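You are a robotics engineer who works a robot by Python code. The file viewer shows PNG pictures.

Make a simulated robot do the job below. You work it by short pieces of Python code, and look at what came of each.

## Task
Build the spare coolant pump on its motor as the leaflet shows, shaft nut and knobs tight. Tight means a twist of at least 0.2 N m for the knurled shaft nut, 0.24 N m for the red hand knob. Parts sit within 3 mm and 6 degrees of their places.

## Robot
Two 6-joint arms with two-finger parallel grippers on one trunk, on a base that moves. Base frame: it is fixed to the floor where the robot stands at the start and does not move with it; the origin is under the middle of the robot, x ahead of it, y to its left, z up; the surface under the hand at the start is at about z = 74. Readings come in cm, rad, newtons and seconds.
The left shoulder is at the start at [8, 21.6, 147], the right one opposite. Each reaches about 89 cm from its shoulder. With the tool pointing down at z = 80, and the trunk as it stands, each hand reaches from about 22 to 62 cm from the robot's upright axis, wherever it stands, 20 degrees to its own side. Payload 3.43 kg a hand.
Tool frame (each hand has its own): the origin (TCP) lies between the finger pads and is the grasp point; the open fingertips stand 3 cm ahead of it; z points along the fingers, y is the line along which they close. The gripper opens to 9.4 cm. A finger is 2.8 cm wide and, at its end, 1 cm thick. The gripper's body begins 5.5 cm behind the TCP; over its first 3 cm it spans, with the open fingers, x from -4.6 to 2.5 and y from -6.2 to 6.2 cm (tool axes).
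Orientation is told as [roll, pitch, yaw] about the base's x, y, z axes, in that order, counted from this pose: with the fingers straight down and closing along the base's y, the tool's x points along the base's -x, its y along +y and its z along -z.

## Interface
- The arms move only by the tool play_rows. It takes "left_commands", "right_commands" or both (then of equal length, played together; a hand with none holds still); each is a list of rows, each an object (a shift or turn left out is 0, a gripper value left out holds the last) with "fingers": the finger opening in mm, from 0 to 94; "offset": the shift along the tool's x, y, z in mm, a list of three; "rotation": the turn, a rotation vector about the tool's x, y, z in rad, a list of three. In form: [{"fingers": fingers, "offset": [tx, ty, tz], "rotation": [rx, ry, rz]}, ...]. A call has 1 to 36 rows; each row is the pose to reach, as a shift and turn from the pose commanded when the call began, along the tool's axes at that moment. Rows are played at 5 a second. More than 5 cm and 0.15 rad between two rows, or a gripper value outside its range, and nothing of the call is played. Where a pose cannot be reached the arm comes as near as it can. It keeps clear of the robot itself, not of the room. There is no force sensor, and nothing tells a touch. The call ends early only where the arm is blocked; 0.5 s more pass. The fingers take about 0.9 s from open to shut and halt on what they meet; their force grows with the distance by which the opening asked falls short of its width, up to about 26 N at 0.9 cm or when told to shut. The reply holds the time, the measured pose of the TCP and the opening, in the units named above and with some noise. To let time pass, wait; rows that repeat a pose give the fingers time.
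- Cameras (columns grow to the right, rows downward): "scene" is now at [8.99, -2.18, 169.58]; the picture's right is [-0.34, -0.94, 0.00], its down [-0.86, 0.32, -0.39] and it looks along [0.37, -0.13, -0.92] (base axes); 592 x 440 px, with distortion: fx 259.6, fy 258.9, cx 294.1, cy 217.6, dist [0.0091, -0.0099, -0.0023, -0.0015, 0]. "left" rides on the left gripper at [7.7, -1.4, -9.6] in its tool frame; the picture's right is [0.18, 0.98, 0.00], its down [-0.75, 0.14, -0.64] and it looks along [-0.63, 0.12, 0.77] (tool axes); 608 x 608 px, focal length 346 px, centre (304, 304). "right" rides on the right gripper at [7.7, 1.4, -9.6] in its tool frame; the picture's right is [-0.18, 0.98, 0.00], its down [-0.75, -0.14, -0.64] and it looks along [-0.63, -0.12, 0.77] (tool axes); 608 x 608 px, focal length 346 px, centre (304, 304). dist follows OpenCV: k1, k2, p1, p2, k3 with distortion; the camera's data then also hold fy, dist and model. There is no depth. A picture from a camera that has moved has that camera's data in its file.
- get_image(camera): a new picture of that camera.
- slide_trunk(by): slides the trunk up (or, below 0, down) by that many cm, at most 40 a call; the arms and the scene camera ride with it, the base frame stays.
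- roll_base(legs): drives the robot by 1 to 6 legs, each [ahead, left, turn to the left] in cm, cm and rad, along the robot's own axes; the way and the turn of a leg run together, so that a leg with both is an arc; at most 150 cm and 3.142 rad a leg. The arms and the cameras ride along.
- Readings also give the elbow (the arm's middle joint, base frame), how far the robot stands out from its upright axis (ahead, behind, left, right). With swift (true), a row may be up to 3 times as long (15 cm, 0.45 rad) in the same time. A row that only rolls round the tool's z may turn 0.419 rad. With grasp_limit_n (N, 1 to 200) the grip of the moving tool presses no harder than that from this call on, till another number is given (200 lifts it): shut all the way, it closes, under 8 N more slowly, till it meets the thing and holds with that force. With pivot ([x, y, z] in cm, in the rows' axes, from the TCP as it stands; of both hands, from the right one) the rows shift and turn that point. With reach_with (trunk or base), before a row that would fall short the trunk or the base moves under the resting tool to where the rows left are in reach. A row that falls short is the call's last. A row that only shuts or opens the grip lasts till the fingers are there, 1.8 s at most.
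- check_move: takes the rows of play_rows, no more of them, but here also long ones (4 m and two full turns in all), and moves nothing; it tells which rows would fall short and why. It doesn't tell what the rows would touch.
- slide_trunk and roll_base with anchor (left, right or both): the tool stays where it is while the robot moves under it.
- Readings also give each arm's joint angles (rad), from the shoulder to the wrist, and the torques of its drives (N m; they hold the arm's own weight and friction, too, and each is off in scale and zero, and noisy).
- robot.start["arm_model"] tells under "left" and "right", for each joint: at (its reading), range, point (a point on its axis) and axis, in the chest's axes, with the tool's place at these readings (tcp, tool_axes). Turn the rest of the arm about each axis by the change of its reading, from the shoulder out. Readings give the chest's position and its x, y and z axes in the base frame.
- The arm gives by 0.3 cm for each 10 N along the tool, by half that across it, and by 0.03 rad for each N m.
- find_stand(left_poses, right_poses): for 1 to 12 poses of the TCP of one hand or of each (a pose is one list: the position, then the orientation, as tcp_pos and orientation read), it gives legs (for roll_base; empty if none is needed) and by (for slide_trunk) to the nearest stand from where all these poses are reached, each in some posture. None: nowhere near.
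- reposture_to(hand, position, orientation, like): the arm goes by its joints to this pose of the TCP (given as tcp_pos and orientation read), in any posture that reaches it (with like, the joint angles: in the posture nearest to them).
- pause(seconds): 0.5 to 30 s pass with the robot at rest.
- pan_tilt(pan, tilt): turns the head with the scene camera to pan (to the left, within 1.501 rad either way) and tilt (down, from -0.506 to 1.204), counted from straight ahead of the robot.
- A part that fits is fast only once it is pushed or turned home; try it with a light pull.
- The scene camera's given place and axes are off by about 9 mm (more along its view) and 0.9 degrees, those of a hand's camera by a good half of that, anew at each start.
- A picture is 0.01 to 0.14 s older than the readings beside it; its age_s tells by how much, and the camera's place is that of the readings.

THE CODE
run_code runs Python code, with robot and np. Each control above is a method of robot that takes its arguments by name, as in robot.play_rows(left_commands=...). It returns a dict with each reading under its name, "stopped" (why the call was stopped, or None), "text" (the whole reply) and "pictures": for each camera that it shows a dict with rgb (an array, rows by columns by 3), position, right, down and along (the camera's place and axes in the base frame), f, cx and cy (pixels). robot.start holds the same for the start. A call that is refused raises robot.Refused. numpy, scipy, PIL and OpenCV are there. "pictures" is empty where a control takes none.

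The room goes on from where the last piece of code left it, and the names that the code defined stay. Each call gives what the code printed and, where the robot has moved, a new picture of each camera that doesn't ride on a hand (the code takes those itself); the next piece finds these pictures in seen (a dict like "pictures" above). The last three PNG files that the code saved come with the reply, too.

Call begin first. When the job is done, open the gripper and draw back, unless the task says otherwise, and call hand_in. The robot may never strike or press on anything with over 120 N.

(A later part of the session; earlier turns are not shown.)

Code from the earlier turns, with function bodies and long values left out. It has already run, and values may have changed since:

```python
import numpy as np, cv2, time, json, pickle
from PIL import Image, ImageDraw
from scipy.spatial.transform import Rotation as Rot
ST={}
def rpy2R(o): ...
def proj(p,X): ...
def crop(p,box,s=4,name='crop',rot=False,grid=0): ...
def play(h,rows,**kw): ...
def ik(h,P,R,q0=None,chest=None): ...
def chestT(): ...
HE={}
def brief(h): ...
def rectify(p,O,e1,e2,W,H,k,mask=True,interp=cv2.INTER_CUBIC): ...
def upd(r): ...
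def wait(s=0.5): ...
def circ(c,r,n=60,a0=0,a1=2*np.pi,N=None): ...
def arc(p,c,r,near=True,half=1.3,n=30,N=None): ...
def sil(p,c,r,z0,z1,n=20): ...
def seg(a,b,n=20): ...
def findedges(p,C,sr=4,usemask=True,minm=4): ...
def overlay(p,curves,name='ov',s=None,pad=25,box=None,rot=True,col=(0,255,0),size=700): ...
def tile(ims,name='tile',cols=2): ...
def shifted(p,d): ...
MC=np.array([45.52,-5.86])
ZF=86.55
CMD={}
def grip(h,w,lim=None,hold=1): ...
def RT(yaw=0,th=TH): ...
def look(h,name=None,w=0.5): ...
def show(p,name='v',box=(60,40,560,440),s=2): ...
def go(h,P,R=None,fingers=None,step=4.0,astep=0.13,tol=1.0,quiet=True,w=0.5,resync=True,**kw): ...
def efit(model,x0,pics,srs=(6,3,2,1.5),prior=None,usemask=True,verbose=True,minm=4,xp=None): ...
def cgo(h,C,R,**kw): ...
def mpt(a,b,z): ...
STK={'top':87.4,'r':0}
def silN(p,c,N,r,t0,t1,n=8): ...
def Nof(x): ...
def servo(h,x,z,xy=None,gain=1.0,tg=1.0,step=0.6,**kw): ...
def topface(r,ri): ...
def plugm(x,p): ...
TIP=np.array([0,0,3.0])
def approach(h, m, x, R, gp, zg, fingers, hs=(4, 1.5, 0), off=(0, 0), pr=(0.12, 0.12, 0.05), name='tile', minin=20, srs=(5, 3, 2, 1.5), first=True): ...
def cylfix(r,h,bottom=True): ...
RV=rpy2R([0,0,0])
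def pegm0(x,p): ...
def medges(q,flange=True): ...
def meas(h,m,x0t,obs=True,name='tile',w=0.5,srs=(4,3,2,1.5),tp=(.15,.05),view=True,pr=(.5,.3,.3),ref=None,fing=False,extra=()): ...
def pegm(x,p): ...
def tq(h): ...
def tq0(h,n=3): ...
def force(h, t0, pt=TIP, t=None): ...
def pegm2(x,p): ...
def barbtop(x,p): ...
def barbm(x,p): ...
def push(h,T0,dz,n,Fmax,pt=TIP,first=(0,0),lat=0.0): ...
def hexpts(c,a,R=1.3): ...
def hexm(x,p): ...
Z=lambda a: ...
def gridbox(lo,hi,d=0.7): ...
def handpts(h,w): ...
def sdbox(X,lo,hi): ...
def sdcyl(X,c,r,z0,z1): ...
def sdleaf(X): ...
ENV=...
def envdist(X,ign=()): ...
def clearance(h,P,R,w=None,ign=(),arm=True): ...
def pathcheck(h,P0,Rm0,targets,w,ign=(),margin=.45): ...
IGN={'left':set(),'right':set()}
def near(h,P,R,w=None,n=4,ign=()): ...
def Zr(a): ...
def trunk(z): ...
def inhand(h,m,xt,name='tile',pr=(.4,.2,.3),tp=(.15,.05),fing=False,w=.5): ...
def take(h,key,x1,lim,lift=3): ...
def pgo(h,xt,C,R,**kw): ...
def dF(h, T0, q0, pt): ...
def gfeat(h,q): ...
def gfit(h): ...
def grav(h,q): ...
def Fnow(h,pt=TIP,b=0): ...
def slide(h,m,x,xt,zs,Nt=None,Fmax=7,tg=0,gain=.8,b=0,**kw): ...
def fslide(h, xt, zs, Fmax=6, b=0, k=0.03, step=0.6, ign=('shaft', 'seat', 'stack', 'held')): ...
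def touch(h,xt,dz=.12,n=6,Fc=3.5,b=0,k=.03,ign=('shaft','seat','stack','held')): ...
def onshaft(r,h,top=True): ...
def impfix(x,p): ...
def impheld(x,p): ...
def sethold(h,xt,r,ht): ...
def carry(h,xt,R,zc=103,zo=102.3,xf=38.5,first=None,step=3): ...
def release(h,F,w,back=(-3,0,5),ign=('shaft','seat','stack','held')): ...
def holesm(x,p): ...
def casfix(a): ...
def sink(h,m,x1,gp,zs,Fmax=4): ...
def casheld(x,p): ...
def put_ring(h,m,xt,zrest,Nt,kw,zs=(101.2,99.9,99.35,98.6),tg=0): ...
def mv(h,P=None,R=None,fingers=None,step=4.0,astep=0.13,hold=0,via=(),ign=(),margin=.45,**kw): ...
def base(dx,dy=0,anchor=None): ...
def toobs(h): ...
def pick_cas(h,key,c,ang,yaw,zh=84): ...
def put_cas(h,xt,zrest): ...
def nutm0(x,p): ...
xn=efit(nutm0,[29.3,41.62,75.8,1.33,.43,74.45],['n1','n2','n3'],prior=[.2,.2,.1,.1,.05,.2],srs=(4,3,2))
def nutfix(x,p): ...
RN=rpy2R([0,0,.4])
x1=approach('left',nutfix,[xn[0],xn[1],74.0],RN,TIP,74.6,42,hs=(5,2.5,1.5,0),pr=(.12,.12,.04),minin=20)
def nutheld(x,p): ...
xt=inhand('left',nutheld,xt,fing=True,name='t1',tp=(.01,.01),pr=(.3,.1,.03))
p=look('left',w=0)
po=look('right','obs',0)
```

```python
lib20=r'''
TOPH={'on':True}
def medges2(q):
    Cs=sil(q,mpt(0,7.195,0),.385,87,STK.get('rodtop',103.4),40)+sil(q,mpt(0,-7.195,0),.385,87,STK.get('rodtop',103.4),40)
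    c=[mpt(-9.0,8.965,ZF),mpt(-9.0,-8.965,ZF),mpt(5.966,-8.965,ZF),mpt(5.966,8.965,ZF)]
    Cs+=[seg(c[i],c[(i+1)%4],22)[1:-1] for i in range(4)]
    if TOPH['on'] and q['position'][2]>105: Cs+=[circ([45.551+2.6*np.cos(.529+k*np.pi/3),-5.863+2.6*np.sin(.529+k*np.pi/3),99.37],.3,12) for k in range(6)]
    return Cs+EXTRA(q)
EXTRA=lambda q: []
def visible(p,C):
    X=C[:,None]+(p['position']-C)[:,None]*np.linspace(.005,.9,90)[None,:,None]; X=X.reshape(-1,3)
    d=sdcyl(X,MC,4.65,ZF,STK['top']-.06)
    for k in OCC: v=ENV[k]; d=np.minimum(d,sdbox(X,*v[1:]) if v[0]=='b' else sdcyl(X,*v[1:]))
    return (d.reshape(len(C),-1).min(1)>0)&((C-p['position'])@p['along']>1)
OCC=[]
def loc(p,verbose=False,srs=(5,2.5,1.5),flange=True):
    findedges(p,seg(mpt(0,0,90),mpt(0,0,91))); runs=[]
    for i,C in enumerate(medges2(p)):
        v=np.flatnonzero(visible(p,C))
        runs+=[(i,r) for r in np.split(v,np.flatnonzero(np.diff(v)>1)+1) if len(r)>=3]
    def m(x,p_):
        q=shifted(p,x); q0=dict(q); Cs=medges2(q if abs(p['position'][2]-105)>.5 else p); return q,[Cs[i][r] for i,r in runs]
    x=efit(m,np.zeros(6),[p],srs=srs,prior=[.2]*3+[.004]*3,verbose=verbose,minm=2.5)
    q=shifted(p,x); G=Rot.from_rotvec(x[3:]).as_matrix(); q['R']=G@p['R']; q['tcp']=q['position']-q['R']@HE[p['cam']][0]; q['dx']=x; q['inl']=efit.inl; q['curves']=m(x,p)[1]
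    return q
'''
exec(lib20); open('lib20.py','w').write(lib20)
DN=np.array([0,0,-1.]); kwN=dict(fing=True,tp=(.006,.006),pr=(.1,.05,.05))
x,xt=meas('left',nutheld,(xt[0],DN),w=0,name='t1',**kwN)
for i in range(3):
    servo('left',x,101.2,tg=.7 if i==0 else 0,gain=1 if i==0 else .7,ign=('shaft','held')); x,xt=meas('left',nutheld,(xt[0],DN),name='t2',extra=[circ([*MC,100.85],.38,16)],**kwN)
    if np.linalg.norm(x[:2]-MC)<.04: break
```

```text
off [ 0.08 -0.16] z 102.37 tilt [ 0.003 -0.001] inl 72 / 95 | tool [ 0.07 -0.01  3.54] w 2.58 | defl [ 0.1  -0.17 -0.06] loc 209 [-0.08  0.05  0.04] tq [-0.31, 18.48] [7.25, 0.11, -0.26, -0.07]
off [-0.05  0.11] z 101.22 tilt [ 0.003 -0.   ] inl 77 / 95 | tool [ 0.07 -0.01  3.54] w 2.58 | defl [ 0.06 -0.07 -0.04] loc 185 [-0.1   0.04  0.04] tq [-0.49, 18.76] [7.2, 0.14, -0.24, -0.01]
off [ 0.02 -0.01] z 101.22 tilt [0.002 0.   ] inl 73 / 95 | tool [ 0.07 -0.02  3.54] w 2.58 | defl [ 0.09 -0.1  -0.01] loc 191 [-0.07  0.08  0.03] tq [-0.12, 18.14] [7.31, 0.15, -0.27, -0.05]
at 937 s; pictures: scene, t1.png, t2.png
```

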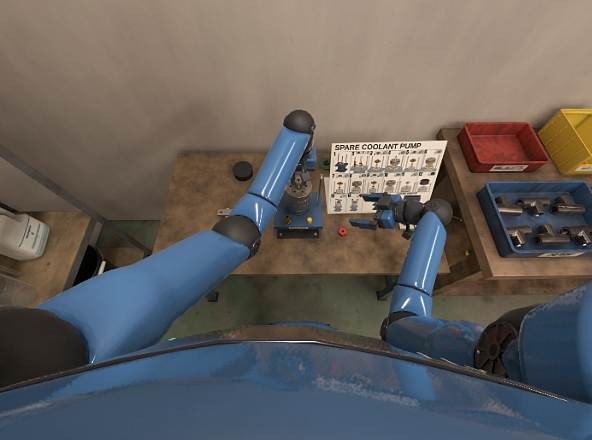

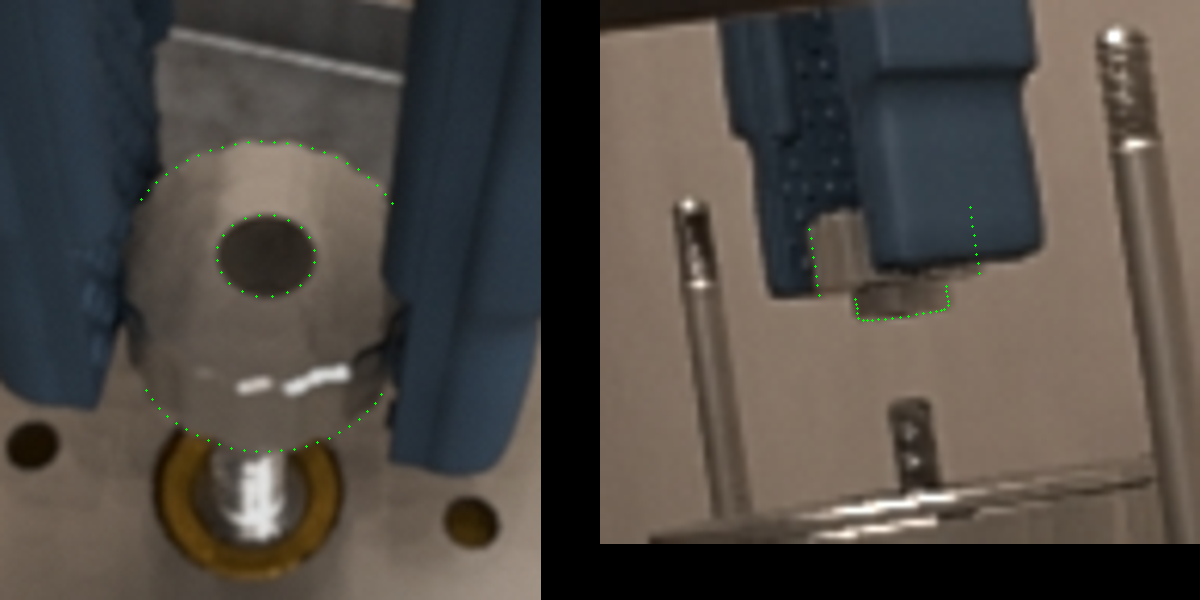

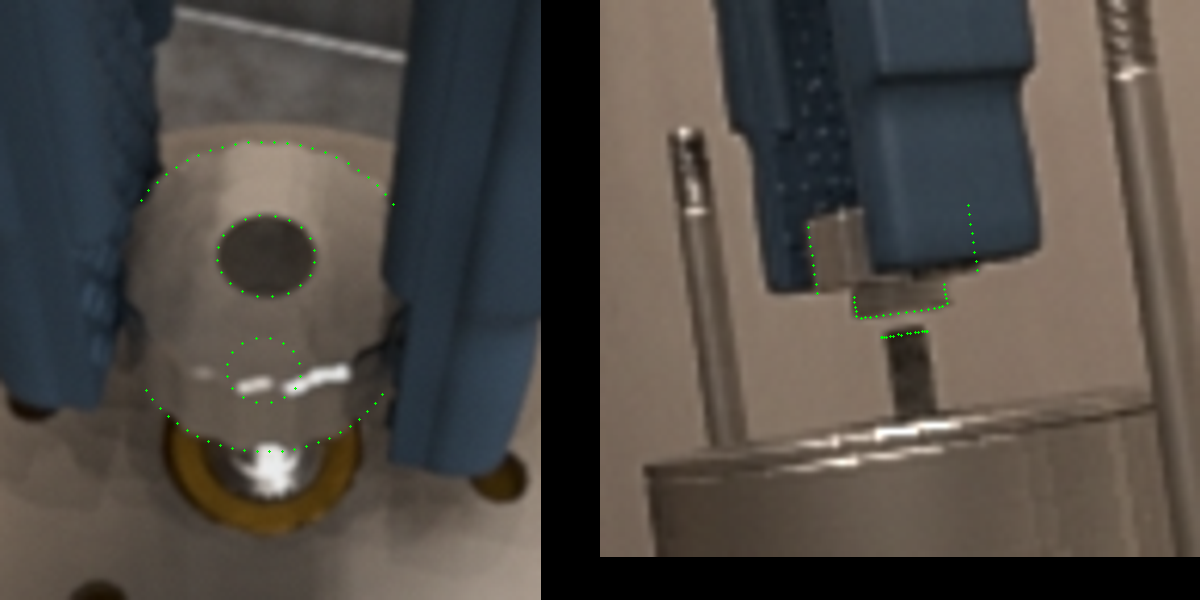

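```python
b=tq0('left',3)-grav('left',ST['left_joint angles']); print(b)
c,F=touch('left',xt,dz=.13,n=12,Fc=3,b=b)
po=look('right','obs',0); qo=loc(po); overlay(qo,[circ([*MC,100.9],.38,16),circ([*MC,99.37],.75,16)],size=600,pad=30)
```

```text
[-0.018  0.705 -0.125  0.035 -0.055  0.012 -0.014]
  off [ 0.05 -0.02] z 101.13 F [ 0.1  0.  -0.3]
  off [ 0.09 -0.02] z 100.97 F [ 0.1  0.1 -0.1]
  off [ 0.01 -0.03] z 100.81 F [ 0.2  0.  -0.1]
  off [ 0.04 -0.04] z 100.75 F [ 0.   0.2 -0.5]
  off [ 0.04 -0.04] z 100.61 F [-0.8 -0.  -0.9]
  off [0.04 0.04] z 100.48 F [-0.7 -0.2  0.6]
  off [0.04 0.03] z 100.37 F [-0.1 -0.1 -0.1]
  off [-0.03  0.02] z 100.21 F [ 0.2  0.1 -0.2]
  off [0.01 0.01] z 100.12 F [ 0.2  0.1 -0.4]
  off [0.04 0.01] z 99.97 F [ 0.2  0.1 -0.4]
  off [-0.02 -0.  ] z 99.76 F [-2.4 -0.3 -1.6]
  off [-0.02 -0.  ] z 99.75 F [-1.2  0.3  0.6]
at 951 s; pictures: scene, ov.png
```

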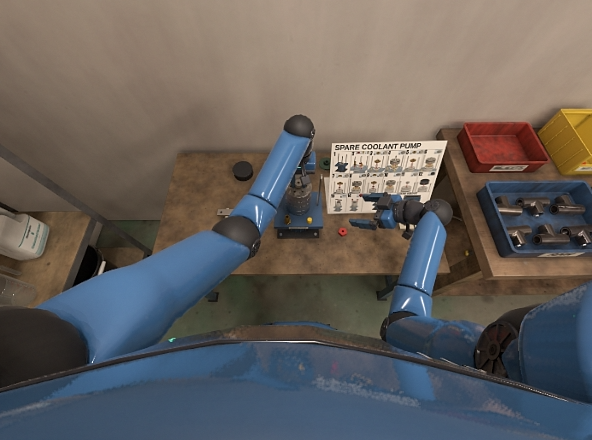

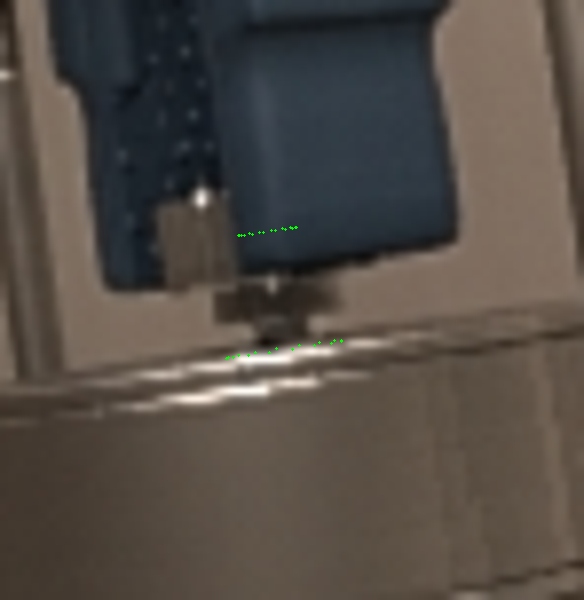

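```python
c,F=touch('left',xt,dz=.1,n=3,Fc=3,b=b)
lib21=r'''
def twist(h,a,xt,dz=0,dxy=(0,0),astep=.14,ign=('shaft','stack','held','nut','rodL','rodR','knob','bar')):
    # turn by a (rad, + is anticlockwise from above) about the upright through the held part's centre
    P,R=CMD[h]; n=int(np.ceil(abs(a)/astep)); r=R@xt[0]; rows=[]
    for i in range(1,n+1):
        G=Zr(a*i/n); Pi=P+r-G@r+np.r_[dxy,dz]*i/n; Ri=G@R
        rows.append({'offset':[float(v) for v in R.T@(Pi-P)*10],'rotation':[float(v) for v in Rot.from_matrix(R.T@Ri).as_rotvec()]})
    q7=ST[h+'_joint angles'][6]+a*(1 if h=='left' else -1)
    assert abs(q7)<2.97,q7
    t=robot.check_move(**{h+'_commands':rows})['text']
    if 'every row is in reach' not in t: raise RuntimeError(t)
    r=play(h,rows); CMD[h]=(Pi,Ri)
    if 'short' in r['text'] or 'block' in r['text']: print('NOTE:',[l for l in r['text'].split('\n') if 'short' in l or 'block' in l])
def state(h,xt,b,ref=None,lab=''):
    ref=MC if ref is None else ref
    p=look(h); q=loc(p); c=q['tcp']+q['R']@xt[0]; F=Fnow(h,xt[0],b); t7=(tq(h)-grav(h,ST[h+'_joint angles'])-b)[6]
    da=Rot.from_matrix(q['R']@CMD[h][1].T).as_rotvec()
    print(lab,'q7 %.2f'%ST[h+'_joint angles'][6],'off',(c[:2]-ref[:2]).round(2),'z %.2f'%c[2],'F',F,'t7 %.2f'%t7,'dyaw %.3f'%da[2],'w',ST[h+'_gripper_width'],'loc',q['inl'])
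    state.q=q; return c,F,t7
'''
exec(lib21); open('lib21.py','w').write(lib21)
for k in range(3):
    twist('left',-.5,xt,dz=-.01); c,F,t7=state('left',xt,b)
    if abs(t7)>.2 or np.abs(F).max()>8: break
```

```text
off [-0.02 -0.  ] z 99.76 F [0.9 0.5 2.6]
  off [-0.02 -0.  ] z 99.75 F [0.7 0.7 4.2]
 q7 -0.07 off [-0.02 -0.  ] z 99.74 F [-1.1  0.6  5. ] t7 -0.02 dyaw -0.002 w 2.58 loc 162
 q7 -0.57 off [-0.03  0.01] z 99.70 F [-0.8  0.6  4.1] t7 0.02 dyaw -0.001 w 2.58 loc 129
 q7 -1.07 off [-0.01  0.01] z 99.77 F [-1.   1.   5.2] t7 -0.00 dyaw -0.000 w 2.58 loc 134
at 957 s; pictures: scene
```

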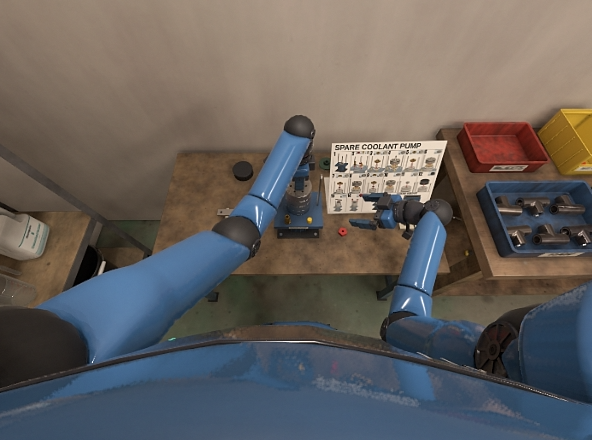

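```python
def oc(s=7):
    po=look('right','obs',0); u,v=proj(qo,np.array([*MC,100.3])); return crop(po,(int(u-35),int(v-35),int(u+35),int(v+35)),s,None,True)
ims=[oc()]
for k in range(3):
    twist('left',-.58,xt,dz=-.01); c,F,t7=state('left',xt,b)
    if abs(t7)>.2 or np.abs(F).max()>8: break
ims.append(oc())
for dz in (.15,.12):
    mv('left',CMD['left'][0]+[0,0,dz],ign=('shaft','stack','held')); c,F,t7=state('left',xt,b,lab='pull')
ims.append(oc()); tile(ims,cols=3)
```

```text
q7 -1.64 off [0.03 0.02] z 99.72 F [-0.7  0.9  4.3] t7 0.02 dyaw 0.002 w 2.58 loc 109
 q7 -2.22 off [0.04 0.  ] z 99.72 F [1.9 0.5 2.9] t7 0.02 dyaw 0.005 w 2.58 loc 142
 q7 -2.81 off [0.01 0.01] z 99.64 F [1.8 1.1 4.9] t7 -0.02 dyaw -0.002 w 2.58 loc 199
pull q7 -2.81 off [0.01 0.  ] z 99.65 F [2.7 0.6 1.5] t7 0.01 dyaw -0.003 w 2.58 loc 201
pull q7 -2.81 off [0.01 0.01] z 99.64 F [ 2.9  0.3 -0.4] t7 0.03 dyaw -0.002 w 2.58 loc 195
at 965 s; pictures: scene, tile.png
```

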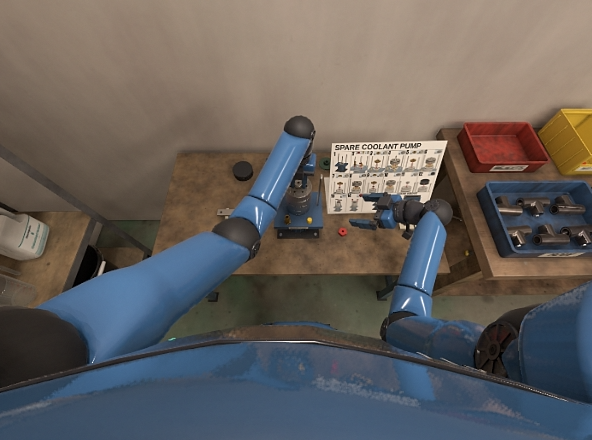

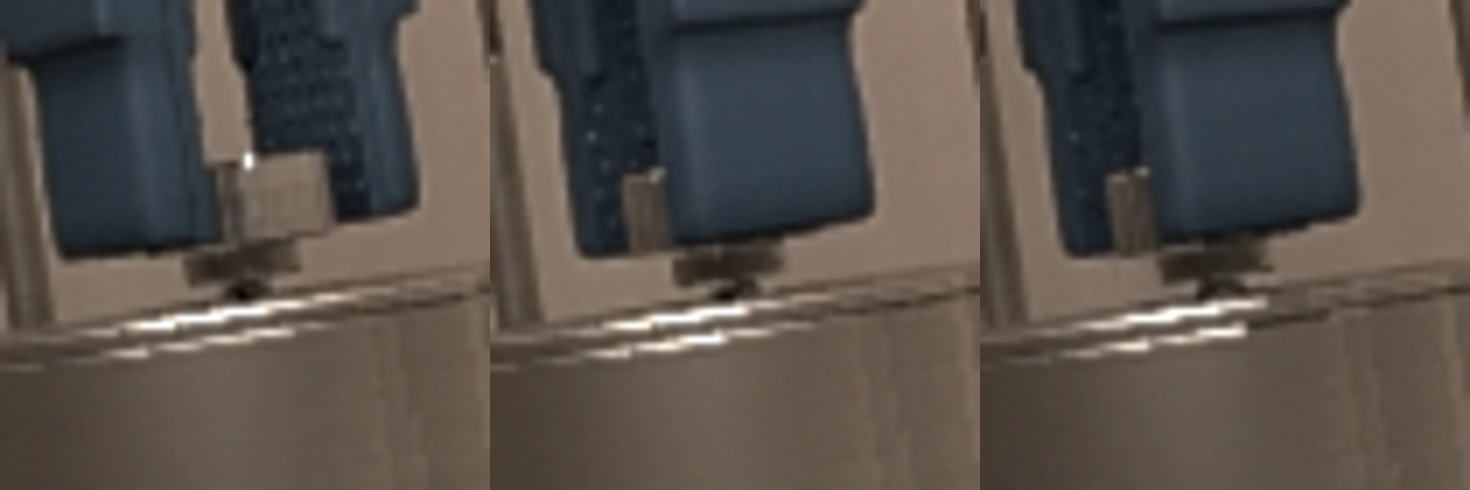

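```python
mv('left',CMD['left'][0]+[0,0,.18],ign=('shaft','stack','held')); c,F,t7=state('left',xt,b,lab='pull')
mv('left',CMD['left'][0]+[0,0,-.2],ign=('shaft','stack','held')); c,F,t7=state('left',xt,b,lab='back')
def rewind(h,xt,b,wopen,ref=None,q7=2.8,zc=None,lim=200):
    ref=MC if ref is None else ref; s=1 if h=='left' else -1
    grip(h,wopen,lim=200); x0=(np.array([0,0,xt[0][2]]),xt[1]); a=s*(s*q7-ST[h+'_joint angles'][6])
    n=int(np.ceil(abs(a)/2.9))
    for i in range(n): twist(h,a/n,x0,astep=.3)
    for i in range(2):
        q=loc(look(h)); c=q['tcp']+q['R']@x0[0]; e=np.r_[ref[:2]-c[:2],0 if zc is None else zc-c[2]]
        if np.linalg.norm(e)<.07: break
        mv(h,CMD[h][0]+e*.8,ign=tuple(ENV)+('held',))
    grip(h,0,lim=lim); return x0
def stroke(h,xt,b,ref=None,tmax=.12,da=.7,pitch=.125,Fz=2.0,qend=2.8):
    s=1 if h=='left' else -1; c,F,t7=state(h,xt,b,ref,'grip'); t7=0
    while s*ST[h+'_joint angles'][6]>-qend+.05:
        a=min(da,s*ST[h+'_joint angles'][6]+qend)
        twist(h,-a,xt,dz=-pitch*a/6.283+np.clip(.025*(F[2]-Fz),-.06,.1),dxy=np.clip(.012*F[:2]*(np.abs(F[:2])>2),-.06,.06)); c,F,t7=state(h,xt,b,ref)
        if abs(t7)>tmax or np.abs(F).max()>14: return c,F,t7,True
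    return c,F,t7,False
if c[2]<99.75:
    xt=rewind('left',xt,b,38); c,F,t7,hit=stroke('left',xt,b); tile([oc()])
```

```text
pull q7 -2.81 off [0.01 0.01] z 99.64 F [ 2.2  0.  -6.2] t7 0.07 dyaw -0.002 w 2.58 loc 203
back q7 -2.81 off [0.01 0.01] z 99.65 F [ 1.7  0.3 -1.4] t7 0.03 dyaw -0.002 w 2.58 loc 198
grip q7 2.80 off [ 0.02 -0.03] z 99.65 F [-1.2  0.3 -1.4] t7 0.04 dyaw -0.001 w 2.56 loc 148
 q7 2.10 off [-0.01 -0.05] z 99.66 F [-0.7 -0.2  1. ] t7 0.10 dyaw 0.001 w 2.56 loc 145
 q7 1.40 off [-0.05 -0.03] z 99.66 F [-0.6  0.4  1. ] t7 0.07 dyaw 0.003 w 2.56 loc 123
 q7 0.69 off [-0.06  0.  ] z 99.64 F [-0.6  0.6  3.1] t7 0.03 dyaw -0.007 w 2.56 loc 172
 q7 -0.01 off [-0.04  0.02] z 99.62 F [-0.2 -0.1  0.9] t7 0.06 dyaw -0.004 w 2.56 loc 165
 q7 -0.70 off [-0.03  0.04] z 99.59 F [-0.1  0.5  1. ] t7 0.14 dyaw -0.003 w 2.56 loc 127
at 985 s; pictures: scene, tile.png
```

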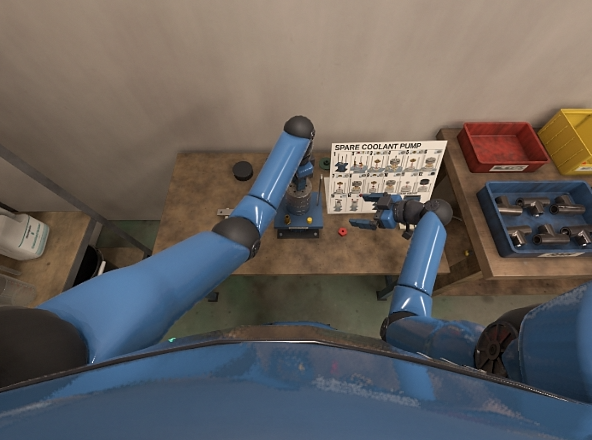

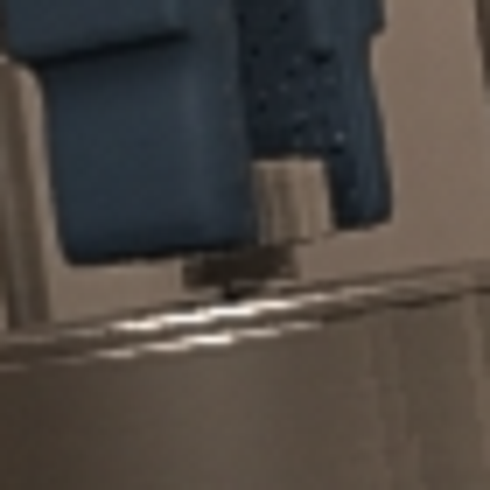

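```python
def state(h,xt,b,ref=None,lab='',n=3):
    ref=MC if ref is None else ref
    t=tq0(h,n); p=look(h,w=0); q=loc(p); c=q['tcp']+q['R']@xt[0]; g=grav(h,ST[h+'_joint angles'])+b; F=force(h,g,xt[0],t); t7=(t-g)[6]
    da=Rot.from_matrix(q['R']@CMD[h][1].T).as_rotvec()
    print(lab,'q7 %.2f'%ST[h+'_joint angles'][6],'off',(c[:2]-ref[:2]).round(2),'z %.2f'%c[2],'F',F,'t7 %.2f'%t7,'dyaw %.3f'%da[2],'w',ST[h+'_gripper_width'],'loc',q['inl'])
    state.q=q; return c,F,t7
c,F,t7,hit=stroke('left',xt,b,tmax=.16)
if not hit:
    xt=rewind('left',xt,b,38); c,F,t7,hit=stroke('left',xt,b,tmax=.16,da=.56)
tile([oc()])
```

```text
grip q7 -0.70 off [-0.04  0.04] z 99.60 F [-0.3  0.3  1.4] t7 0.03 dyaw -0.002 w 2.56 loc 128
 q7 -1.40 off [0.03 0.03] z 99.62 F [-0.5  0.6  1.5] t7 0.06 dyaw 0.003 w 2.56 loc 124
 q7 -2.10 off [0.06 0.  ] z 99.56 F [-0.5  2.5  3.3] t7 -0.03 dyaw -0.005 w 2.56 loc 127
 q7 -2.80 off [ 0.03 -0.01] z 99.54 F [-0.3 -0.1  1.1] t7 0.04 dyaw -0.005 w 2.56 loc 204
grip q7 2.80 off [ 0.02 -0.04] z 99.46 F [-0.7 -1.4  0.4] t7 0.01 dyaw -0.000 w 2.57 loc 143
 q7 2.24 off [ 0.02 -0.05] z 99.43 F [-0.7 -2.2  0.6] t7 -0.01 dyaw -0.002 w 2.57 loc 125
 q7 1.68 off [-0.03 -0.04] z 99.46 F [-0.9 -2.1  2.6] t7 0.03 dyaw -0.005 w 2.57 loc 140
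 q7 1.12 off [-0.07 -0.02] z 99.43 F [-2.4 -0.1  1.1] t7 -0.01 dyaw -0.005 w 2.57 loc 125
 q7 0.56 off [-0.06  0.01] z 99.44 F [-0.7  0.7  2.8] t7 -0.00 dyaw -0.005 w 2.57 loc 169
 q7 0.00 off [-0.05  0.03] z 99.40 F [-0.4  0.3  1.2] t7 0.05 dyaw -0.002 w 2.57 loc 182
 q7 -0.56 off [-0.02  0.05] z 99.38 F [-0.5  0.6  3.1] t7 -0.01 dyaw -0.006 w 2.57 loc 130
 q7 -1.12 off [0.01 0.05] z 99.44 F [-0.3  0.4  1.3] t7 0.03 dyaw -0.002 w 2.57 loc 131
 q7 -1.68 off [0.06 0.04] z 99.38 F [2.1 2.6 1.3] t7 -0.03 dyaw -0.003 w 2.57 loc 117
 q7 -2.24 off [0.08 0.  ] z 99.40 F [1.8 0.7 3.4] t7 -0.01 dyaw -0.005 w 2.57 loc 124
 q7 -2.80 off [ 0.04 -0.02] z 99.33 F [2.5 0.4 1.5] t7 -0.00 dyaw -0.004 w 2.57 loc 199
at 1029 s; pictures: scene, tile.png
```

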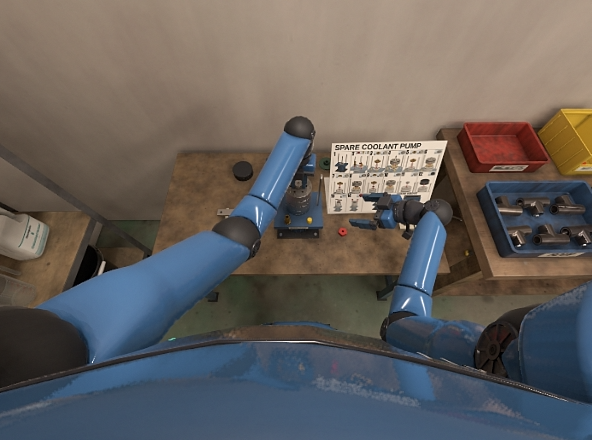

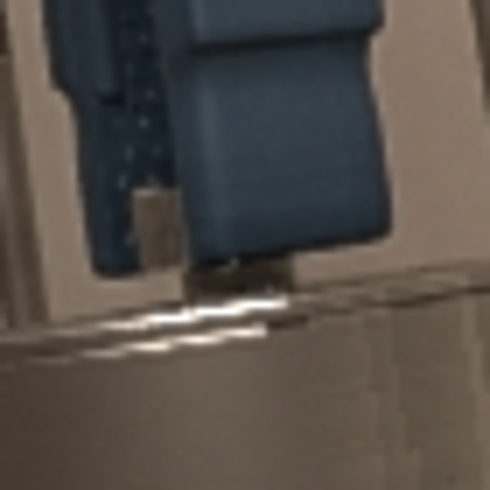

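```python
xt=rewind('left',xt,b,38); c,F,t7,hit=stroke('left',xt,b,tmax=.14,da=.28)
tile([oc()])
```

```text
grip q7 2.80 off [ 0.01 -0.03] z 99.27 F [0.4 0.5 0.2] t7 0.02 dyaw -0.005 w 2.56 loc 151
 q7 2.52 off [ 0.02 -0.03] z 99.28 F [2.4 0.5 1.2] t7 0.05 dyaw -0.003 w 2.56 loc 118
 q7 2.24 off [ 0.01 -0.04] z 99.24 F [2.2 0.3 1.8] t7 0.05 dyaw 0.002 w 2.56 loc 128
 q7 1.96 off [-0.02 -0.03] z 99.29 F [-0.1  0.4  3.6] t7 -0.00 dyaw -0.005 w 2.56 loc 149
 q7 1.68 off [-0.02 -0.03] z 99.28 F [-0.2 -2.4  0.9] t7 -0.01 dyaw -0.001 w 2.56 loc 138
 q7 1.40 off [-0.04 -0.03] z 99.24 F [-0.4 -2.5  0.8] t7 -0.01 dyaw 0.002 w 2.56 loc 124
 q7 1.12 off [-0.03 -0.01] z 99.26 F [-2.5  0.1  3.2] t7 -0.02 dyaw -0.005 w 2.56 loc 122
 q7 0.84 off [-0.05  0.  ] z 99.25 F [-0.4  0.3  1. ] t7 0.07 dyaw -0.003 w 2.56 loc 159
 q7 0.56 off [-0.05  0.01] z 99.24 F [-0.5  0.2  1. ] t7 0.06 dyaw -0.001 w 2.56 loc 174
 q7 0.28 off [-0.04  0.03] z 99.24 F [-0.4  0.7  2.6] t7 -0.04 dyaw -0.003 w 2.56 loc 190
 q7 0.00 off [-0.04  0.02] z 99.22 F [-0.4  0.9  3.5] t7 -0.01 dyaw -0.002 w 2.56 loc 175
 q7 -0.28 off [-0.03  0.04] z 99.21 F [-0.2  2.6  1.6] t7 -0.03 dyaw -0.005 w 2.56 loc 163
 q7 -0.56 off [-0.03  0.03] z 99.22 F [-0.1  2.6  1.3] t7 -0.02 dyaw -0.001 w 2.56 loc 122
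 q7 -0.83 off [-0.03  0.04] z 99.21 F [-0.2  0.5  1. ] t7 0.03 dyaw 0.002 w 2.56 loc 123
 q7 -1.12 off [0.02 0.04] z 99.25 F [-0.4  0.6  2.6] t7 -0.03 dyaw -0.004 w 2.56 loc 135
 q7 -1.40 off [0.01 0.03] z 99.20 F [-0.5  0.4  3.3] t7 -0.00 dyaw -0.002 w 2.56 loc 124
 q7 -1.68 off [0.05 0.03] z 99.20 F [-0.4  0.2  1.3] t7 0.05 dyaw 0.003 w 2.56 loc 116
 q7 -1.96 off [0.05 0.01] z 99.20 F [2.3 0.5 2. ] t7 0.03 dyaw -0.004 w 2.56 loc 116
 q7 -2.24 off [ 0.07 -0.  ] z 99.19 F [0.3 0.6 3.5] t7 0.01 dyaw -0.005 w 2.56 loc 140
 q7 -2.52 off [ 0.04 -0.  ] z 99.17 F [-0.2  0.1  1. ] t7 0.02 dyaw -0.004 w 2.56 loc 166
 q7 -2.80 off [ 0.03 -0.01] z 99.15 F [-0.3 -2.1  1. ] t7 0.05 dyaw -0.005 w 2.56 loc 200
at 1082 s; pictures: scene, tile.png
```

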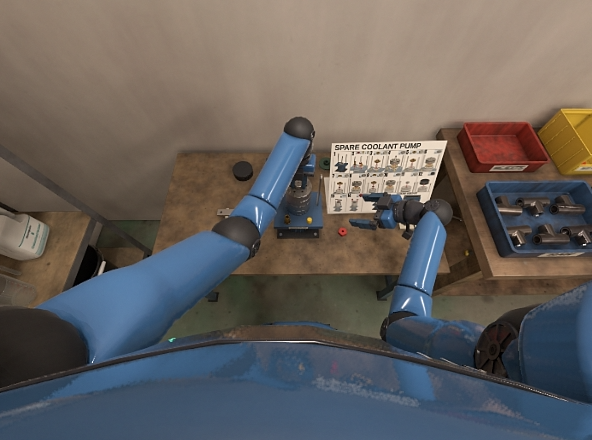

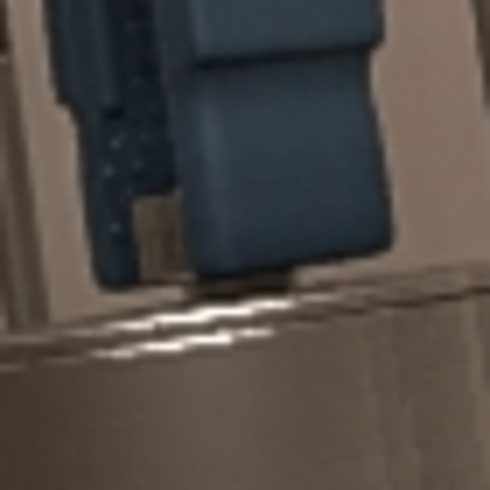

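```python
xt=rewind('left',xt,b,38,zc=99.35); c,F,t7,hit=stroke('left',xt,b,tmax=.14,da=.25)
tile([oc()])
```

```text
grip q7 2.80 off [-0.01 -0.02] z 99.27 F [-0.3 -0.8  0.1] t7 0.02 dyaw -0.005 w 2.55 loc 150
 q7 2.56 off [-0.01 -0.01] z 99.28 F [-0.4  0.4  1.3] t7 0.02 dyaw 0.001 w 2.55 loc 124
 q7 2.30 off [ 0.01 -0.02] z 99.28 F [-0.5  0.6  3.1] t7 -0.02 dyaw -0.002 w 2.55 loc 131
 q7 2.06 off [-0.01 -0.02] z 99.29 F [-0.4  0.2  0.8] t7 -0.00 dyaw 0.004 w 2.55 loc 147
 q7 1.80 off [-0.04 -0.01] z 99.26 F [-0.6  0.7  2.9] t7 -0.04 dyaw -0.005 w 2.55 loc 108
 q7 1.55 off [-0.04 -0.01] z 99.25 F [-0.4  0.2  0.9] t7 -0.01 dyaw -0.001 w 2.55 loc 125
 q7 1.30 off [-0.01 -0.  ] z 99.28 F [-0.5  0.2  1.1] t7 0.03 dyaw -0.003 w 2.55 loc 129
 q7 1.05 off [-0.02  0.  ] z 99.27 F [-0.6  0.4  3.2] t7 -0.03 dyaw -0.004 w 2.55 loc 122
 q7 0.81 off [-0.03  0.01] z 99.26 F [-0.3  0.1  1.2] t7 0.01 dyaw -0.002 w 2.55 loc 162
 q7 0.56 off [-0.03  0.01] z 99.26 F [-0.6  0.4  1. ] t7 0.01 dyaw -0.002 w 2.55 loc 171
 q7 0.30 off [-0.02  0.02] z 99.24 F [-0.3  0.1  1. ] t7 0.02 dyaw -0.002 w 2.55 loc 192
 q7 0.05 off [-0.02  0.01] z 99.24 F [-0.6  0.5  2.8] t7 -0.01 dyaw -0.004 w 2.55 loc 180
 q7 -0.20 off [-0.01  0.02] z 99.23 F [-0.6  0.6  2.9] t7 -0.01 dyaw -0.003 w 2.55 loc 160
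 q7 -0.44 off [-0.02  0.02] z 99.22 F [-0.4  0.3  1.1] t7 0.04 dyaw 0.003 w 2.55 loc 138
 q7 -0.70 off [-0.02  0.02] z 99.22 F [-0.4  0.3  0.5] t7 0.03 dyaw -0.000 w 2.55 loc 127
 q7 -0.94 off [-0.01  0.02] z 99.23 F [-0.5  0.7  2.8] t7 -0.05 dyaw 0.003 w 2.55 loc 127
 q7 -1.19 off [0.01 0.01] z 99.24 F [-0.6  0.6  2.9] t7 -0.02 dyaw 0.001 w 2.55 loc 133
 q7 -1.45 off [0.01 0.01] z 99.22 F [-0.4  0.5  3.1] t7 -0.05 dyaw -0.003 w 2.55 loc 130
 q7 -1.70 off [0.04 0.01] z 99.22 F [-0.3  0.3  1.2] t7 -0.00 dyaw 0.000 w 2.55 loc 117
 q7 -1.94 off [0.05 0.25] z 99.24 F [-0.3  0.5  1.3] t7 0.01 dyaw 0.004 w 2.55 loc 43
 q7 -2.19 off [ 0.05 -0.01] z 99.23 F [-0.4  0.3  1.1] t7 -0.02 dyaw 0.003 w 2.55 loc 133
 q7 -2.44 off [ 0.02 -0.01] z 99.19 F [-0.1  0.5  3.5] t7 -0.05 dyaw -0.000 w 2.55 loc 154
 q7 -2.69 off [ 0.01 -0.01] z 99.18 F [2.6 0.4 1.8] t7 -0.07 dyaw -0.001 w 2.55 loc 182
 q7 -2.80 off [ 0.   -0.01] z 99.17 F [-0.3 -2.2  1.3] t7 -0.03 dyaw 0.001 w 2.55 loc 202
at 1144 s; pictures: scene, tile.png
```

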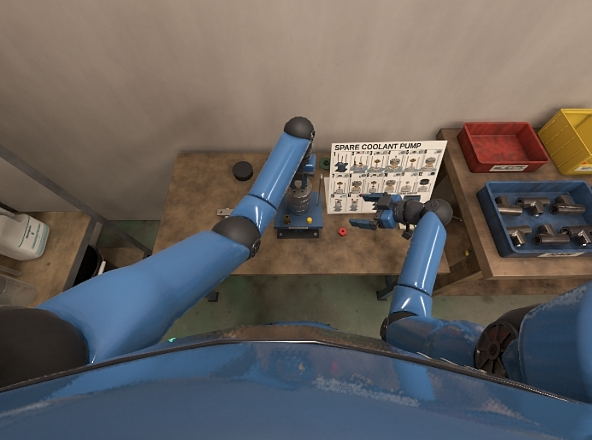

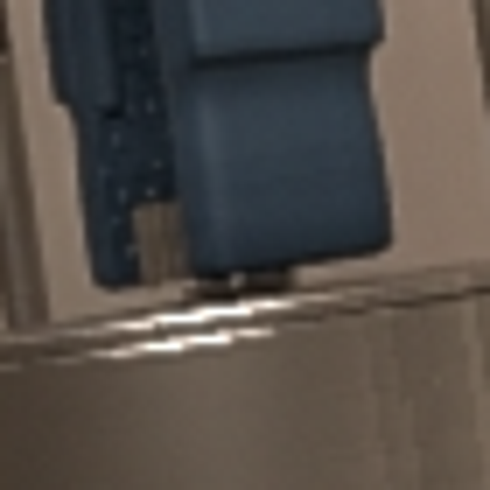

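```python
grip('left',44); x0=(np.array([0,0,xt[0][2]]),DN); twist('left',2.4,x0,astep=.3); twist('left',.85,x0,astep=.3)
q=loc(look('left')); qo=loc(look('right','obs',0)); xs=efit(nutheld,[*MC,99.3,0,0],[q],prior=[.03,.03,.3,.003,.003],srs=(4,3,2))
twist('left',1.2,x0,astep=.3); qo=loc(look('right','obs')); 
tile([overlay(q,nutheld(xs,q),name=None,size=600),overlay(qo,[circ([*MC,99.37],.75,16),circ([*MC,xs[2]+1.68],1.33,24)],name=None,size=600,pad=20)])
```

```text
fit [45.524 -5.858 99.207  0.    -0.   ] n 66 inl 50 med 0.31
at 1150 s; pictures: scene, tile.png
```

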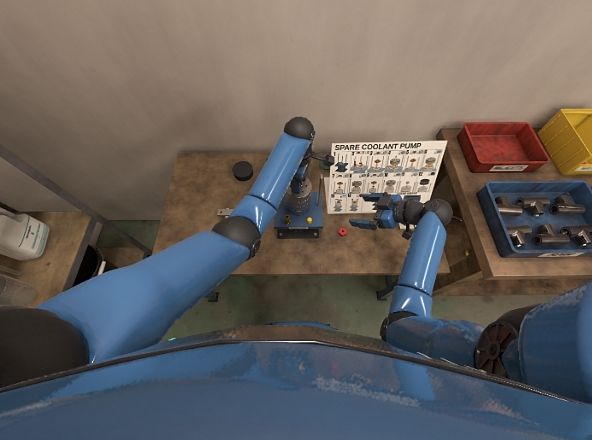

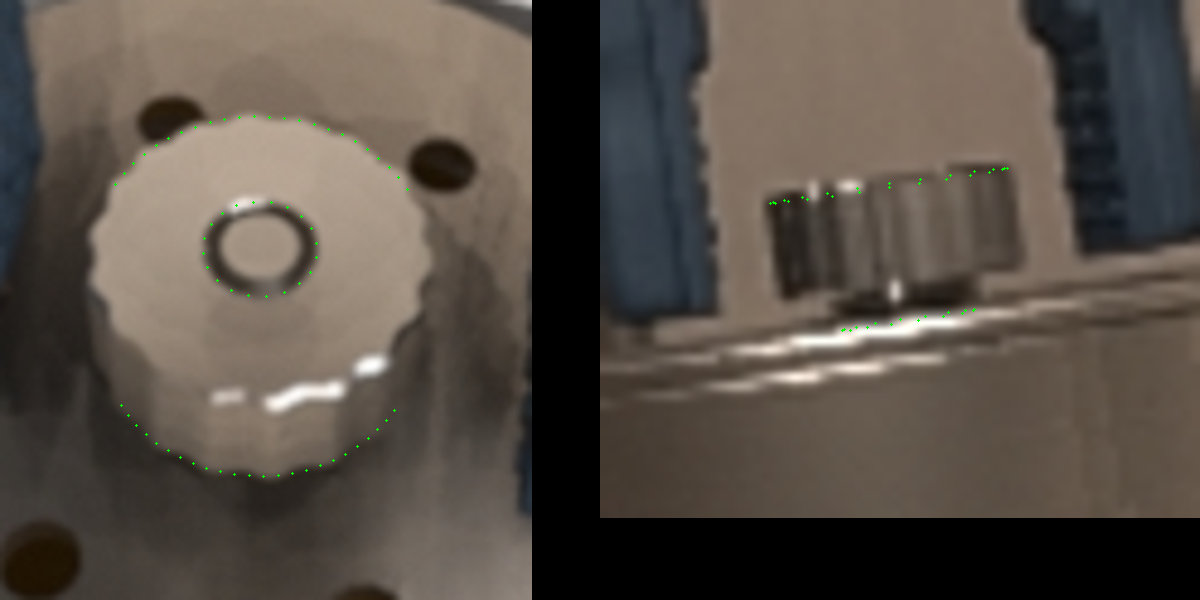

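```python
xt=rewind('left',xt,b,40,zc=99.3,q7=2.5); c,F,t7,hit=stroke('left',xt,b,tmax=.16,da=.15,qend=.5,pitch=.06)
```

```text
grip q7 2.50 off [-0.03  0.05] z 99.31 F [0.4 0.1 0.2] t7 0.02 dyaw 0.004 w 2.73 loc 120
 q7 2.35 off [-0.02  0.05] z 99.31 F [2.3 1.2 1.2] t7 -0.03 dyaw 0.004 w 2.73 loc 129
 q7 2.20 off [0.   0.05] z 99.33 F [2.1 2.6 1.5] t7 -0.08 dyaw 0.001 w 2.73 loc 135
 q7 2.05 off [-0.01  0.05] z 99.33 F [0.2 2.8 1.5] t7 -0.08 dyaw 0.004 w 2.73 loc 151
 q7 1.91 off [-0.01  0.06] z 99.30 F [-0.3  0.5  0.9] t7 -0.05 dyaw 0.006 w 2.73 loc 127
 q7 1.76 off [-0.    0.06] z 99.30 F [1.5 0.6 3. ] t7 -0.05 dyaw 0.004 w 2.73 loc 154
 q7 1.60 off [0.01 0.06] z 99.32 F [-0.3  0.3  1.2] t7 -0.10 dyaw 0.002 w 2.73 loc 137
 q7 1.45 off [0.01 0.05] z 99.27 F [-0.5  0.4  3. ] t7 -0.09 dyaw -0.001 w 2.73 loc 124
 q7 1.31 off [-0.01  0.03] z 99.29 F [ 1.9 -0.2  1.4] t7 -0.14 dyaw 0.007 w 2.74 loc 133
 q7 1.16 off [-0.05 -0.01] z 99.27 F [-0.5  0.2  1.1] t7 -0.09 dyaw 0.003 w 2.73 loc 125
 q7 1.01 off [-0.04 -0.01] z 99.26 F [-0.6 -0.   0.6] t7 0.01 dyaw 0.004 w 2.67 loc 117
 q7 0.86 off [-0.02  0.01] z 99.26 F [2.1 0.3 1.6] t7 -0.16 dyaw 0.009 w 2.58 loc 159
 q7 0.72 off [-0.11 -0.01] z 99.24 F [-0.3  0.6  1. ] t7 -0.29 dyaw 0.014 w 2.66 loc 166
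at 1183 s; pictures: scene
```

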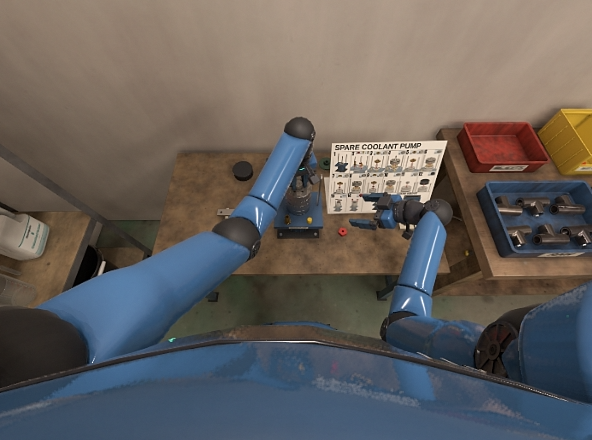

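```python
ims=[]
for k in range(8):
    twist('left',-.05,xt,astep=.03); c,F,t7=state('left',xt,b,n=5); q=state.q
    im,_=rectify(q,[MC[0]+3,MC[1]+3,100.92],[0,-1,0],[-1,0,0],6,6,60,mask=False); ims.append(Image.fromarray(im))
    if abs(t7)>.38: break
tile(ims,cols=4)
```

```text
q7 0.66 off [-0.05  0.  ] z 99.24 F [ 0.4 -2.   1.1] t7 -0.26 dyaw 0.009 w 2.7 loc 176
 q7 0.61 off [-0.02  0.01] z 99.23 F [-0.   0.1  3.2] t7 -0.27 dyaw 0.013 w 2.72 loc 173
 q7 0.56 off [-0.05  0.  ] z 99.22 F [-0.2  0.2  1.1] t7 -0.21 dyaw 0.011 w 2.69 loc 172
 q7 0.51 off [-0.01  0.01] z 99.23 F [0.1 0.2 1.1] t7 -0.18 dyaw 0.010 w 2.73 loc 174
 q7 0.46 off [0.02 0.01] z 99.22 F [0.  0.3 1. ] t7 -0.16 dyaw 0.006 w 2.76 loc 176
 q7 0.41 off [0.02 0.01] z 99.21 F [2.1 0.3 1.6] t7 -0.12 dyaw 0.006 w 2.74 loc 176
 q7 0.35 off [-0.04  0.02] z 99.21 F [-2.4  0.4  3.2] t7 -0.04 dyaw 0.002 w 2.73 loc 192
 q7 0.30 off [0.03 0.01] z 99.21 F [-0.1 -1.5  3.1] t7 -0.05 dyaw 0.001 w 2.69 loc 196
at 1209 s; pictures: scene, tile.png
```

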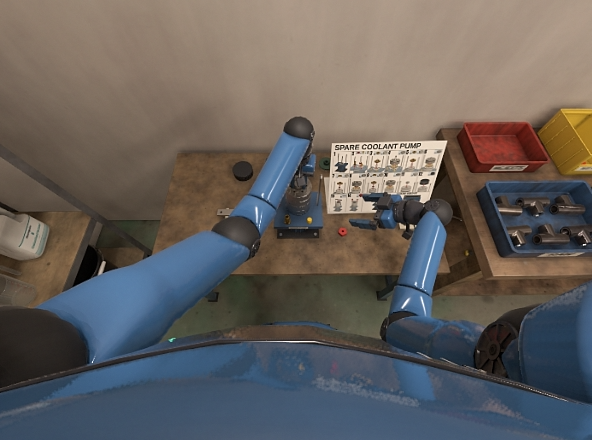

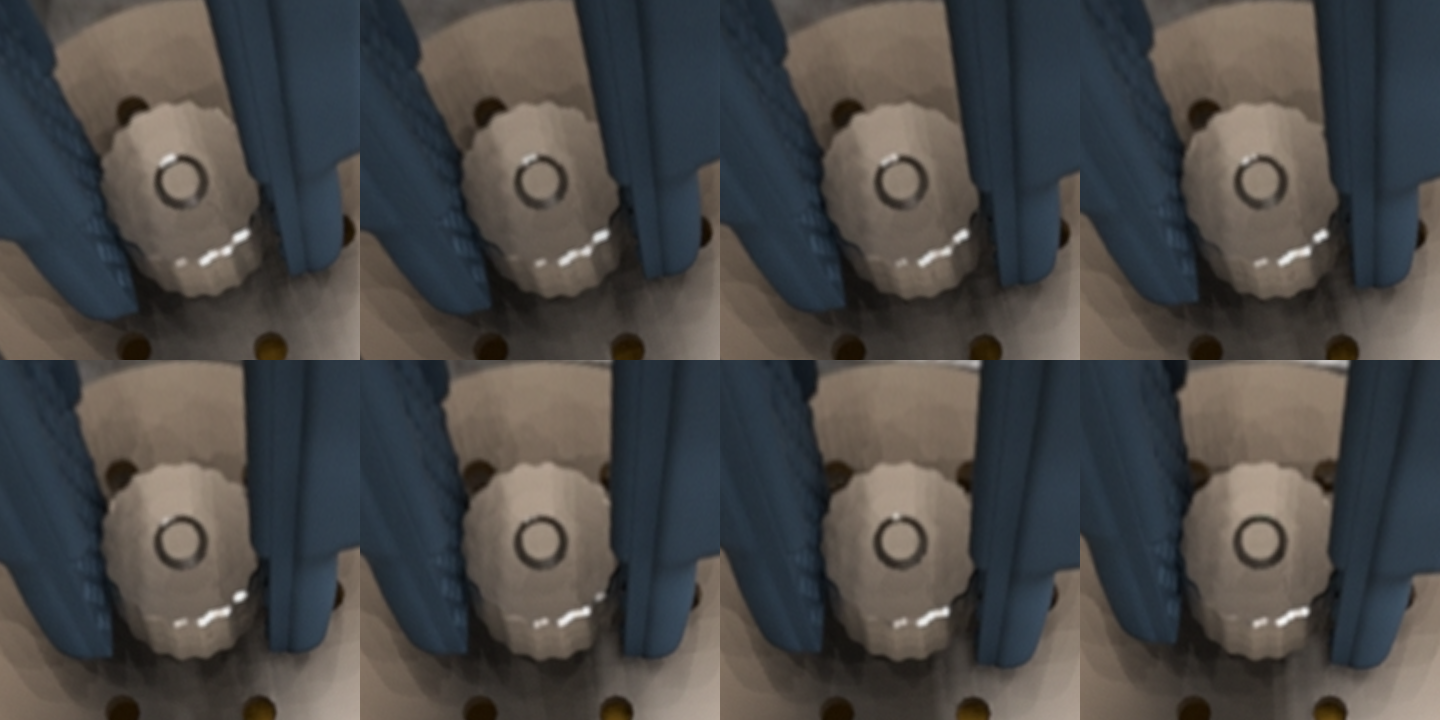

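```python
def knurl(q,z=100.92,c=None,r0=1.15,r1=1.45,n=20):
    c=MC if c is None else c; a=np.linspace(0,2*np.pi,720,endpoint=False); r=np.linspace(r0,r1,8)
    X=np.stack([c[0]+r[:,None]*np.cos(a),c[1]+r[:,None]*np.sin(a),np.full((8,720),z)],-1); uv=proj(q,X).astype(np.float32)
    return cv2.remap(q['rgb'],uv[...,0],uv[...,1],cv2.INTER_CUBIC)
ims=[]
def topim(q,c=None,z=100.92,w=2,k=70):
    c=MC if c is None else c; im,_=rectify(q,[c[0]+w,c[1]+w,z],[0,-1,0],[-1,0,0],2*w,2*w,k,mask=False); return Image.fromarray(im)
ims.append(topim(state.q))
twist('left',-.17,xt,astep=.05); c,F,t7=state('left',xt,b,n=3)
for k in range(11):
    twist('left',-.025,xt,astep=.03); c,F,t7=state('left',xt,b,n=5); ims.append(topim(state.q))
    if abs(t7)>.45: break
tile(ims,cols=6)
```

```text
q7 0.13 off [0.   0.01] z 99.17 F [-0.1  0.1  3.4] t7 0.06 dyaw -0.001 w 2.58 loc 184
 q7 0.11 off [0.02 0.01] z 99.17 F [-0.3 -0.2  3.6] t7 -0.06 dyaw 0.002 w 2.57 loc 191
 q7 0.08 off [0.02 0.  ] z 99.17 F [ 0.  -1.8  3.1] t7 -0.08 dyaw 0.002 w 2.56 loc 185
 q7 0.06 off [ 0.04 -0.01] z 99.17 F [ 0.3 -2.2  1.4] t7 -0.27 dyaw 0.008 w 2.56 loc 182
 q7 0.04 off [ 0.05 -0.01] z 99.17 F [ 0.2 -2.1  1.5] t7 -0.39 dyaw 0.012 w 2.57 loc 187
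 q7 0.02 off [ 0.05 -0.02] z 99.17 F [ 0.3 -2.2  1.3] t7 -0.43 dyaw 0.015 w 2.58 loc 181
 q7 -0.00 off [ 0.05 -0.02] z 99.17 F [ 0.1 -2.2  1.2] t7 -0.41 dyaw 0.016 w 2.6 loc 164
 q7 -0.03 off [ 0.05 -0.02] z 99.16 F [ 0.1 -2.   1.1] t7 -0.36 dyaw 0.018 w 2.62 loc 166
 q7 -0.06 off [ 0.04 -0.03] z 99.16 F [-0.2 -1.9  1.4] t7 -0.32 dyaw 0.013 w 2.64 loc 164
 q7 -0.08 off [ 0.06 -0.02] z 99.15 F [-0.2  0.1  1.3] t7 -0.35 dyaw 0.014 w 2.67 loc 161
 q7 -0.11 off [ 0.06 -0.03] z 99.15 F [-0.2 -1.4  3.1] t7 -0.29 dyaw 0.012 w 2.69 loc 166
 q7 -0.13 off [ 0.06 -0.03] z 99.15 F [-0.3 -1.6  3.2] t7 -0.30 dyaw 0.010 w 2.67 loc 166
at 1245 s; pictures: scene, tile.png
```

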